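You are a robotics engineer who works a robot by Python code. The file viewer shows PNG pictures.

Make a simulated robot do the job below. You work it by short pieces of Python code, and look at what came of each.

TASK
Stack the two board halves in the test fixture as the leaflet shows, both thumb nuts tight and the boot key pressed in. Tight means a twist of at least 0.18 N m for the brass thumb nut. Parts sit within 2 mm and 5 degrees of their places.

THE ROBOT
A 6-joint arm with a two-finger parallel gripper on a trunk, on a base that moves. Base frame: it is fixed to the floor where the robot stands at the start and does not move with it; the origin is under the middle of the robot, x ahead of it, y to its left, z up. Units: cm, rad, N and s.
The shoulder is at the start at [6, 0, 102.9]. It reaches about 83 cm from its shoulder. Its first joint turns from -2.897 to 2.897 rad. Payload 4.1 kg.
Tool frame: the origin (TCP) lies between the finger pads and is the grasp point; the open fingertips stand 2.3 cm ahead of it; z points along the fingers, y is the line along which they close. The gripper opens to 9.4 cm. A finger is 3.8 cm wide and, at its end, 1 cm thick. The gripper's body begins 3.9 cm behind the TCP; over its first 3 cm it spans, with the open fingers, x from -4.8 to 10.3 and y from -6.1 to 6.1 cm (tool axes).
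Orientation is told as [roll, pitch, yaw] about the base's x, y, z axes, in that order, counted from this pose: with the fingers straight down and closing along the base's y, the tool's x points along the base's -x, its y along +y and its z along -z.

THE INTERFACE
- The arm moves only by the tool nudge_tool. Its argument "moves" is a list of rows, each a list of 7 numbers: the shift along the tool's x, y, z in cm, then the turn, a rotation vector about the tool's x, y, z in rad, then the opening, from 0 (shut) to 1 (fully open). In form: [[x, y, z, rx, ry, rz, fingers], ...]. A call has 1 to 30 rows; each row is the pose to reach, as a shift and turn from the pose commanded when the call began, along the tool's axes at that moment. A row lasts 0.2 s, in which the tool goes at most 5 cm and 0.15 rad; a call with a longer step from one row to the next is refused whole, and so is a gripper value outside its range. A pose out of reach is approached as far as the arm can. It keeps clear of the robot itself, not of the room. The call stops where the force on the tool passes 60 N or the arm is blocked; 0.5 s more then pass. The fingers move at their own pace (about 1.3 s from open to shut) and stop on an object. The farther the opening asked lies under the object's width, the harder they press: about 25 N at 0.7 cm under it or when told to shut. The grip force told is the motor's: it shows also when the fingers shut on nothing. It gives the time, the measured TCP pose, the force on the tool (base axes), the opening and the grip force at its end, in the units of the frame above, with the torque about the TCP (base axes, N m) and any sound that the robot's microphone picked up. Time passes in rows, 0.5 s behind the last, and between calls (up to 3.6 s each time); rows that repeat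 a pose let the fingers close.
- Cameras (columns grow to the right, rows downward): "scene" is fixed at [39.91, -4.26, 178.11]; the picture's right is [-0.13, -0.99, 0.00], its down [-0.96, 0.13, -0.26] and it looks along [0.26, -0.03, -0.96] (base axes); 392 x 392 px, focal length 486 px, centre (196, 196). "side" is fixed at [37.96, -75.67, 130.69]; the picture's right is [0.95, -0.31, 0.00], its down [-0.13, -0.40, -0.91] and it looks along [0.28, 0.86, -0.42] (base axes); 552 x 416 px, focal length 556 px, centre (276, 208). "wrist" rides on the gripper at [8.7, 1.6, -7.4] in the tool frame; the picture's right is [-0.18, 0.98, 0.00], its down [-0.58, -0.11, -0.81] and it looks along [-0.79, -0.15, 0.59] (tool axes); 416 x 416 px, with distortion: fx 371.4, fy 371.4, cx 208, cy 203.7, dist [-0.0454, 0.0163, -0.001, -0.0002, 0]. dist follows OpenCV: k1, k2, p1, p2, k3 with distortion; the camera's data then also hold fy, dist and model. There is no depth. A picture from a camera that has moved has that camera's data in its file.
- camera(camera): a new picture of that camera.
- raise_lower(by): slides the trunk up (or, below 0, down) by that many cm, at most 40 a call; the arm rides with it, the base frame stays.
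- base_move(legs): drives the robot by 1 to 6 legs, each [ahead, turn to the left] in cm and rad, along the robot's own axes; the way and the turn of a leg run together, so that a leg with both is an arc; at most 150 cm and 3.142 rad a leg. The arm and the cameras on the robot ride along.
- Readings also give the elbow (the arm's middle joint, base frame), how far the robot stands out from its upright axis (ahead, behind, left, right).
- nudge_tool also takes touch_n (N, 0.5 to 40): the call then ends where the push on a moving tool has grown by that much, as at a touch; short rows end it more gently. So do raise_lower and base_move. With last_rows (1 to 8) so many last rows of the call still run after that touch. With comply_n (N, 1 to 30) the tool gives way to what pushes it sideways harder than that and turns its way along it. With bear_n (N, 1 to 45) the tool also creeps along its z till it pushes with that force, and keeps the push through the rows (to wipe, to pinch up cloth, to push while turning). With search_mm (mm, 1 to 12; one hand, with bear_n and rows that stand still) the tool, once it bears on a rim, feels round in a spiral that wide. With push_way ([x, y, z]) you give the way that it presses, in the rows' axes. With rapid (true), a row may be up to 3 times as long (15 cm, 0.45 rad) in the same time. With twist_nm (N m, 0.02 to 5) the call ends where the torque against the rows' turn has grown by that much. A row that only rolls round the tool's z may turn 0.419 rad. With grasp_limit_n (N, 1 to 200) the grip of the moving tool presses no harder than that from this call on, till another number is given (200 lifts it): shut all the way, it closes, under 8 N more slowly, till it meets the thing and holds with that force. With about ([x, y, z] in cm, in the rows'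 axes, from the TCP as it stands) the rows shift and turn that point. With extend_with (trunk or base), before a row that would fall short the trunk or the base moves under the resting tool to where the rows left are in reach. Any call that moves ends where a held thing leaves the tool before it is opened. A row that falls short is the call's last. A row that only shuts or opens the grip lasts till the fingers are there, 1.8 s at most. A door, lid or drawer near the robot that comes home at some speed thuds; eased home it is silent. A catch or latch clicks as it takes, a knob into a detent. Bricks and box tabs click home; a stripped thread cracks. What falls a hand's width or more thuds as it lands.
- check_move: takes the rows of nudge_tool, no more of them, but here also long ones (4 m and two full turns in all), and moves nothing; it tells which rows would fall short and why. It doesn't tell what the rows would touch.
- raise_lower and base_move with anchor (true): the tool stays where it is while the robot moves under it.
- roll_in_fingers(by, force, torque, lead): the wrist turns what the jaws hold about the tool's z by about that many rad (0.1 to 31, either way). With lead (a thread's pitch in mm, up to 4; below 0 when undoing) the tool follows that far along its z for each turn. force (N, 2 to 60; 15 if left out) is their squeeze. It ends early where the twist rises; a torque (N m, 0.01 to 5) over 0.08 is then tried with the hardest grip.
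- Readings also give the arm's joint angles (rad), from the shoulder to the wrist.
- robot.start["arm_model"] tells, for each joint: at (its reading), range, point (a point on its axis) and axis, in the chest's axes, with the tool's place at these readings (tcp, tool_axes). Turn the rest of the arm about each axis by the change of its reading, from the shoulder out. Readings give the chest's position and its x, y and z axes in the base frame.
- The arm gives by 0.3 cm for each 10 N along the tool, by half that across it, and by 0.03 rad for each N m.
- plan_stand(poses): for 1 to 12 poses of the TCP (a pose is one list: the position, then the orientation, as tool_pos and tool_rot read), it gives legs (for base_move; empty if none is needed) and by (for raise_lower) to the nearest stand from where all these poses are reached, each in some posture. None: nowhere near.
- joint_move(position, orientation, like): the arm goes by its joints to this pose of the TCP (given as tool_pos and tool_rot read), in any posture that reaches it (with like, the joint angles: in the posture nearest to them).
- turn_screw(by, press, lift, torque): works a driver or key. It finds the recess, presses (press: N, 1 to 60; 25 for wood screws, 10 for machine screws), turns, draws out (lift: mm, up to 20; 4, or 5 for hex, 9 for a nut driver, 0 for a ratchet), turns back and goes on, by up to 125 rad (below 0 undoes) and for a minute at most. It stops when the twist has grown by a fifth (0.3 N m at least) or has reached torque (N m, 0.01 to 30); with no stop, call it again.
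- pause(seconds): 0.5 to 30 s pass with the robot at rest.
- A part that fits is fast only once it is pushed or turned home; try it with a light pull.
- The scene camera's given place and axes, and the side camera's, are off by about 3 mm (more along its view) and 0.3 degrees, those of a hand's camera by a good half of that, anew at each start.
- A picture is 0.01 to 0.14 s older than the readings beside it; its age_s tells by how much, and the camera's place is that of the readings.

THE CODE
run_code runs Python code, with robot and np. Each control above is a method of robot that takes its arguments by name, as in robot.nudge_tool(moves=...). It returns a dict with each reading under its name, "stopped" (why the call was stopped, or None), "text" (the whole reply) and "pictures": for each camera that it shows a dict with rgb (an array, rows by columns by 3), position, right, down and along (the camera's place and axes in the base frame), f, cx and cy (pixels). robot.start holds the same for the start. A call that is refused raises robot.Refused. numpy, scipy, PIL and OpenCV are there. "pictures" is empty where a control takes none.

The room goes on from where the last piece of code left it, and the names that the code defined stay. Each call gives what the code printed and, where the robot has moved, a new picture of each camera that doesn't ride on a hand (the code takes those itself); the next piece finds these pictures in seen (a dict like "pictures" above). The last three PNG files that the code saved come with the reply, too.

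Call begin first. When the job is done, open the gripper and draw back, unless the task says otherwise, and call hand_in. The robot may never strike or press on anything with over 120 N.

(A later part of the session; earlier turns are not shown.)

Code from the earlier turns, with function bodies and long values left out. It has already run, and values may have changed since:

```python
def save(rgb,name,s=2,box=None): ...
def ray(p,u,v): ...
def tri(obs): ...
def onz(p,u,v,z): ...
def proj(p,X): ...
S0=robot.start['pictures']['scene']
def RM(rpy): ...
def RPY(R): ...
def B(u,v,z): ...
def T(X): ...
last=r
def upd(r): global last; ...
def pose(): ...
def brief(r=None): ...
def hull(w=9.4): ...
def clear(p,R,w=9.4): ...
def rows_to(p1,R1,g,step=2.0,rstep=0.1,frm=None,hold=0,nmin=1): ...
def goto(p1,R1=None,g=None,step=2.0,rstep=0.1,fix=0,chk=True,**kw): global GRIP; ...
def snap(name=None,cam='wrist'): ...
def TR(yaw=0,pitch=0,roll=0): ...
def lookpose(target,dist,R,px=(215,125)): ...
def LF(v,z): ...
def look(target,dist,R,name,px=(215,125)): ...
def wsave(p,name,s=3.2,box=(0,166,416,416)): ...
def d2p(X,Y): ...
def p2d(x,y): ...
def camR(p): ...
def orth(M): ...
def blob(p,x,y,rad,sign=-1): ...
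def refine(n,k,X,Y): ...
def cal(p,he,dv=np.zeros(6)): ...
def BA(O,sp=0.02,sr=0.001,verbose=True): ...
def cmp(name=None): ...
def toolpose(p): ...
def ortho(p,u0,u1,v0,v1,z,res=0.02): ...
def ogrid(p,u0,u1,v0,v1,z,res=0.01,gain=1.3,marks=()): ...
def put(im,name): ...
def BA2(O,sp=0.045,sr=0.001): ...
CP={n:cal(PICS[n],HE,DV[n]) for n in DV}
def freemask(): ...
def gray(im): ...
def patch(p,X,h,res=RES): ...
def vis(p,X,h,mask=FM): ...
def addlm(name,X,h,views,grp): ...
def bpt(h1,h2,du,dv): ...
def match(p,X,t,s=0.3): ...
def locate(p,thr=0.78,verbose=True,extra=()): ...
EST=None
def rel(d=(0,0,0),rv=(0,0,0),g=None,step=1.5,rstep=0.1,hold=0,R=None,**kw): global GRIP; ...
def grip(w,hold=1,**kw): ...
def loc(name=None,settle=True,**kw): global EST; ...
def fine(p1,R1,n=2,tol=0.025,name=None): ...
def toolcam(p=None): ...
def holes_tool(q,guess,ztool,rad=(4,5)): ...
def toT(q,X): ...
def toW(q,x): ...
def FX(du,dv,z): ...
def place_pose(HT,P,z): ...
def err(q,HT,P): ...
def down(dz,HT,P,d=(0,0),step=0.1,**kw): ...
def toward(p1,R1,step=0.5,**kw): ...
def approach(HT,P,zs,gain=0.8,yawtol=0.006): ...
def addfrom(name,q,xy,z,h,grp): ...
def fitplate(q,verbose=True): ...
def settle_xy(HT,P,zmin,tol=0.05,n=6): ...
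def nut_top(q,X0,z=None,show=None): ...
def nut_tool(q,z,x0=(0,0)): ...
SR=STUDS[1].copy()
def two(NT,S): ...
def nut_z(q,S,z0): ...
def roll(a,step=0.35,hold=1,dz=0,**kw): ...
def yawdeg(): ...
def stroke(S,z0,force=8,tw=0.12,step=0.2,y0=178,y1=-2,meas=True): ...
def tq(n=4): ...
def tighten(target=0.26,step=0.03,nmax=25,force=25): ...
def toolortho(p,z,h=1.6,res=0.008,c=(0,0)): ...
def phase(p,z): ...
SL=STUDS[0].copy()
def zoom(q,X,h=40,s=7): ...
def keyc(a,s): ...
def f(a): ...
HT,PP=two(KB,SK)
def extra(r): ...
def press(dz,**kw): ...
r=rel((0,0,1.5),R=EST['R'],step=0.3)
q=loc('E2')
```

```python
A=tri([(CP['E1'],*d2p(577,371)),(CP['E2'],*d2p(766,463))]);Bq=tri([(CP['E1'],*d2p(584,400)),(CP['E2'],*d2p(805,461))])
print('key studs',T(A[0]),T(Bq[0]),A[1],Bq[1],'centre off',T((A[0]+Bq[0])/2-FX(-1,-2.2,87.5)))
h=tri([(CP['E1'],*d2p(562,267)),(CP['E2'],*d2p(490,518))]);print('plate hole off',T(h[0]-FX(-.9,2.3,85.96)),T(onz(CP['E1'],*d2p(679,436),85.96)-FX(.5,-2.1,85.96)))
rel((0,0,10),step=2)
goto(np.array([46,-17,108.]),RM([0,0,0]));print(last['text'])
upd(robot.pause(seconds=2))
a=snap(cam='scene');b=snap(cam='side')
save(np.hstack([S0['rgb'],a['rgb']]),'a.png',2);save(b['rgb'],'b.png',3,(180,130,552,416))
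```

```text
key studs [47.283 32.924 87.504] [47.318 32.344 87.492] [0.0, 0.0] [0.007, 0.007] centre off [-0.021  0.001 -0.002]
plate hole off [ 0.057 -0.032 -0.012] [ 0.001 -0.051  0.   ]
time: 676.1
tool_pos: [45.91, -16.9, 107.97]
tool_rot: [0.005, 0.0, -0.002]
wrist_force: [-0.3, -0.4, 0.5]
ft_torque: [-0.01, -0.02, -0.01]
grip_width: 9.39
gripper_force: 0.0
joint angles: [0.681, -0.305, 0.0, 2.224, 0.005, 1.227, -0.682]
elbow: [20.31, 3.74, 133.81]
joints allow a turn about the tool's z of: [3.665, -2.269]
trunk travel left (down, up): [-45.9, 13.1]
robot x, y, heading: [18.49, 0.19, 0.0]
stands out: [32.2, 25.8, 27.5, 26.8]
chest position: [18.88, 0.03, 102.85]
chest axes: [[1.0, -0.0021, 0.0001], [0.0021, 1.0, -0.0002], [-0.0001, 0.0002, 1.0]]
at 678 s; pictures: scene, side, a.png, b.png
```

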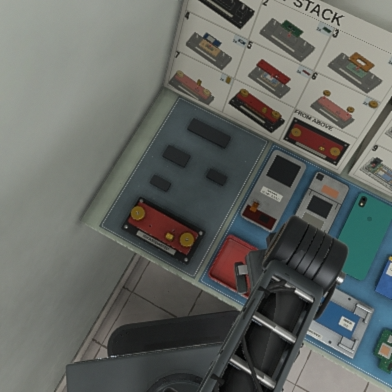

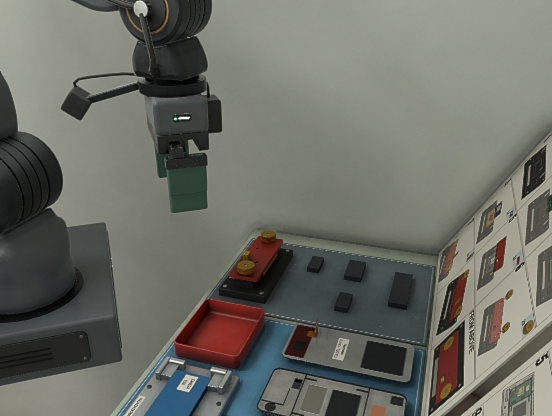

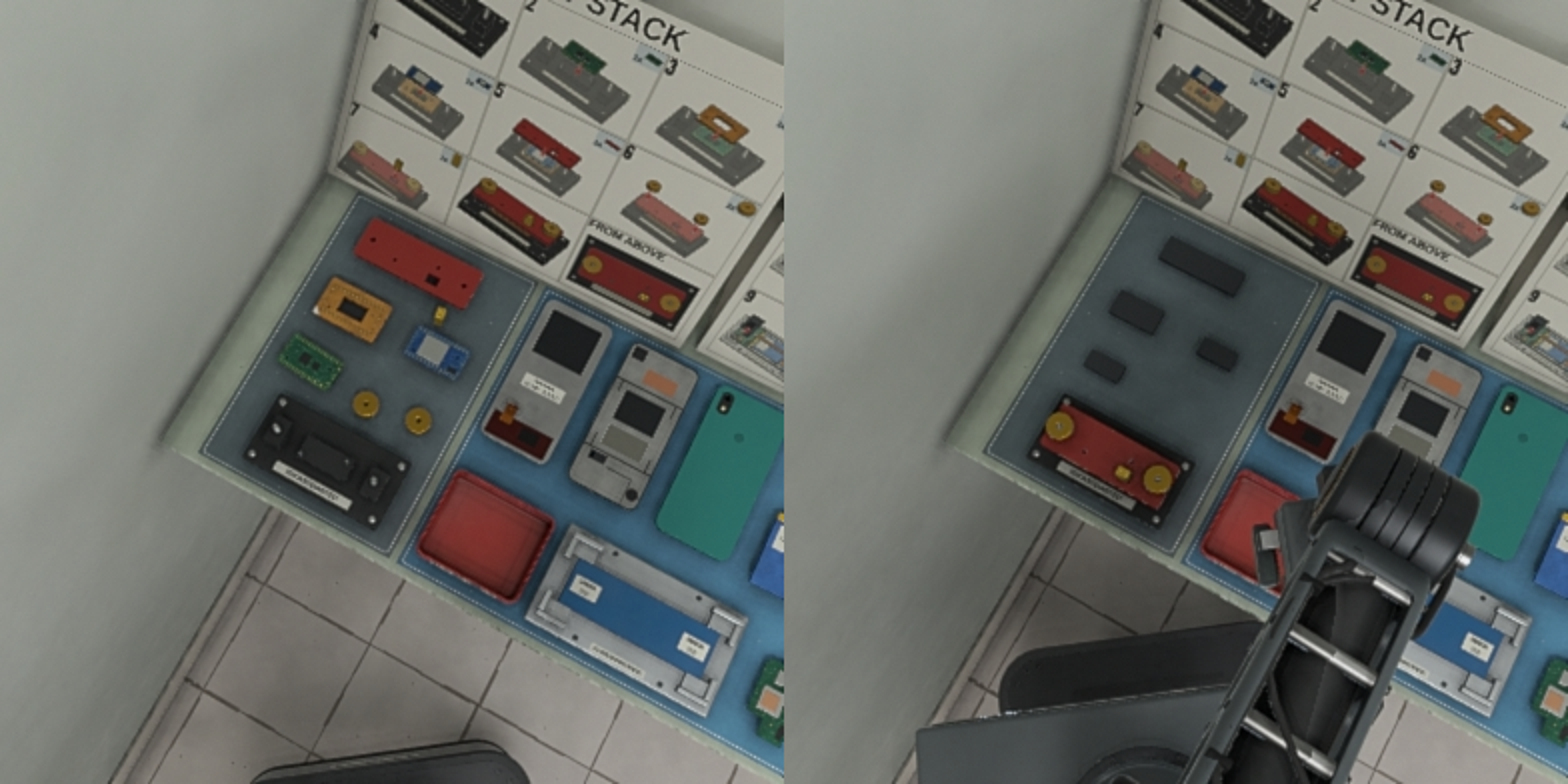

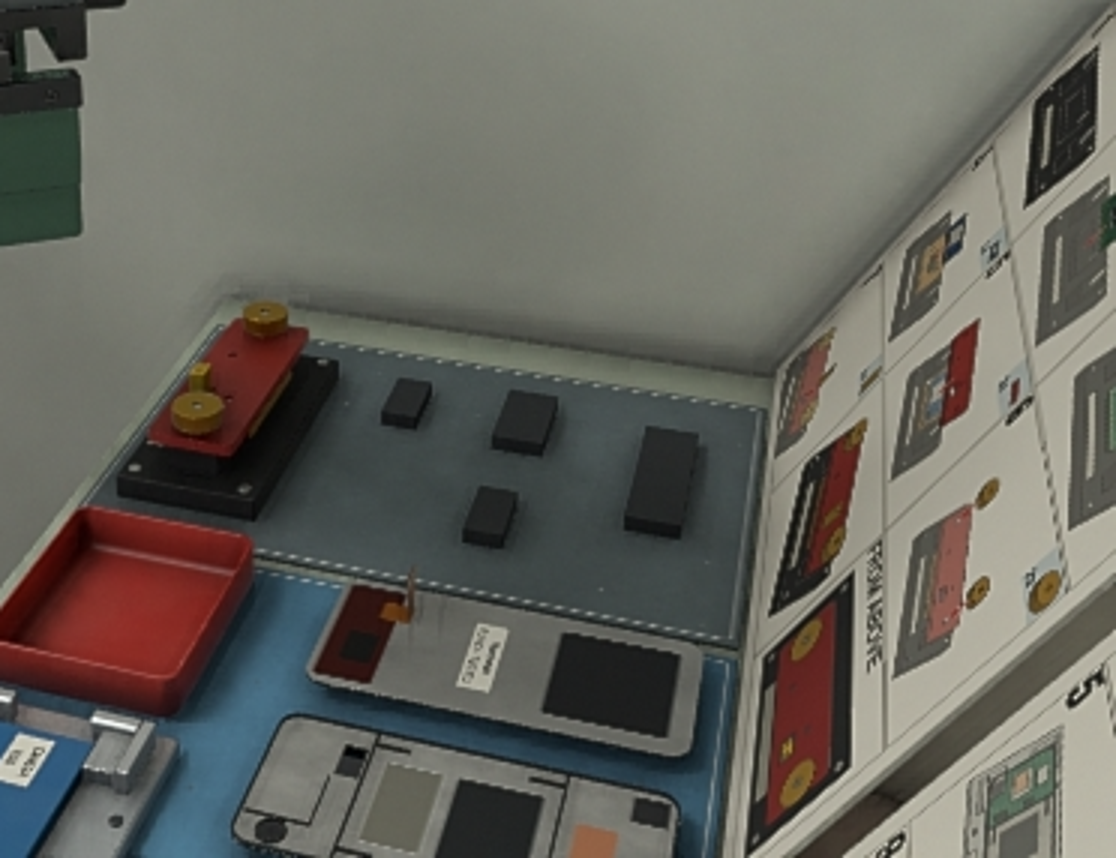

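Request:
hand_in()

```text
Handed in.
```

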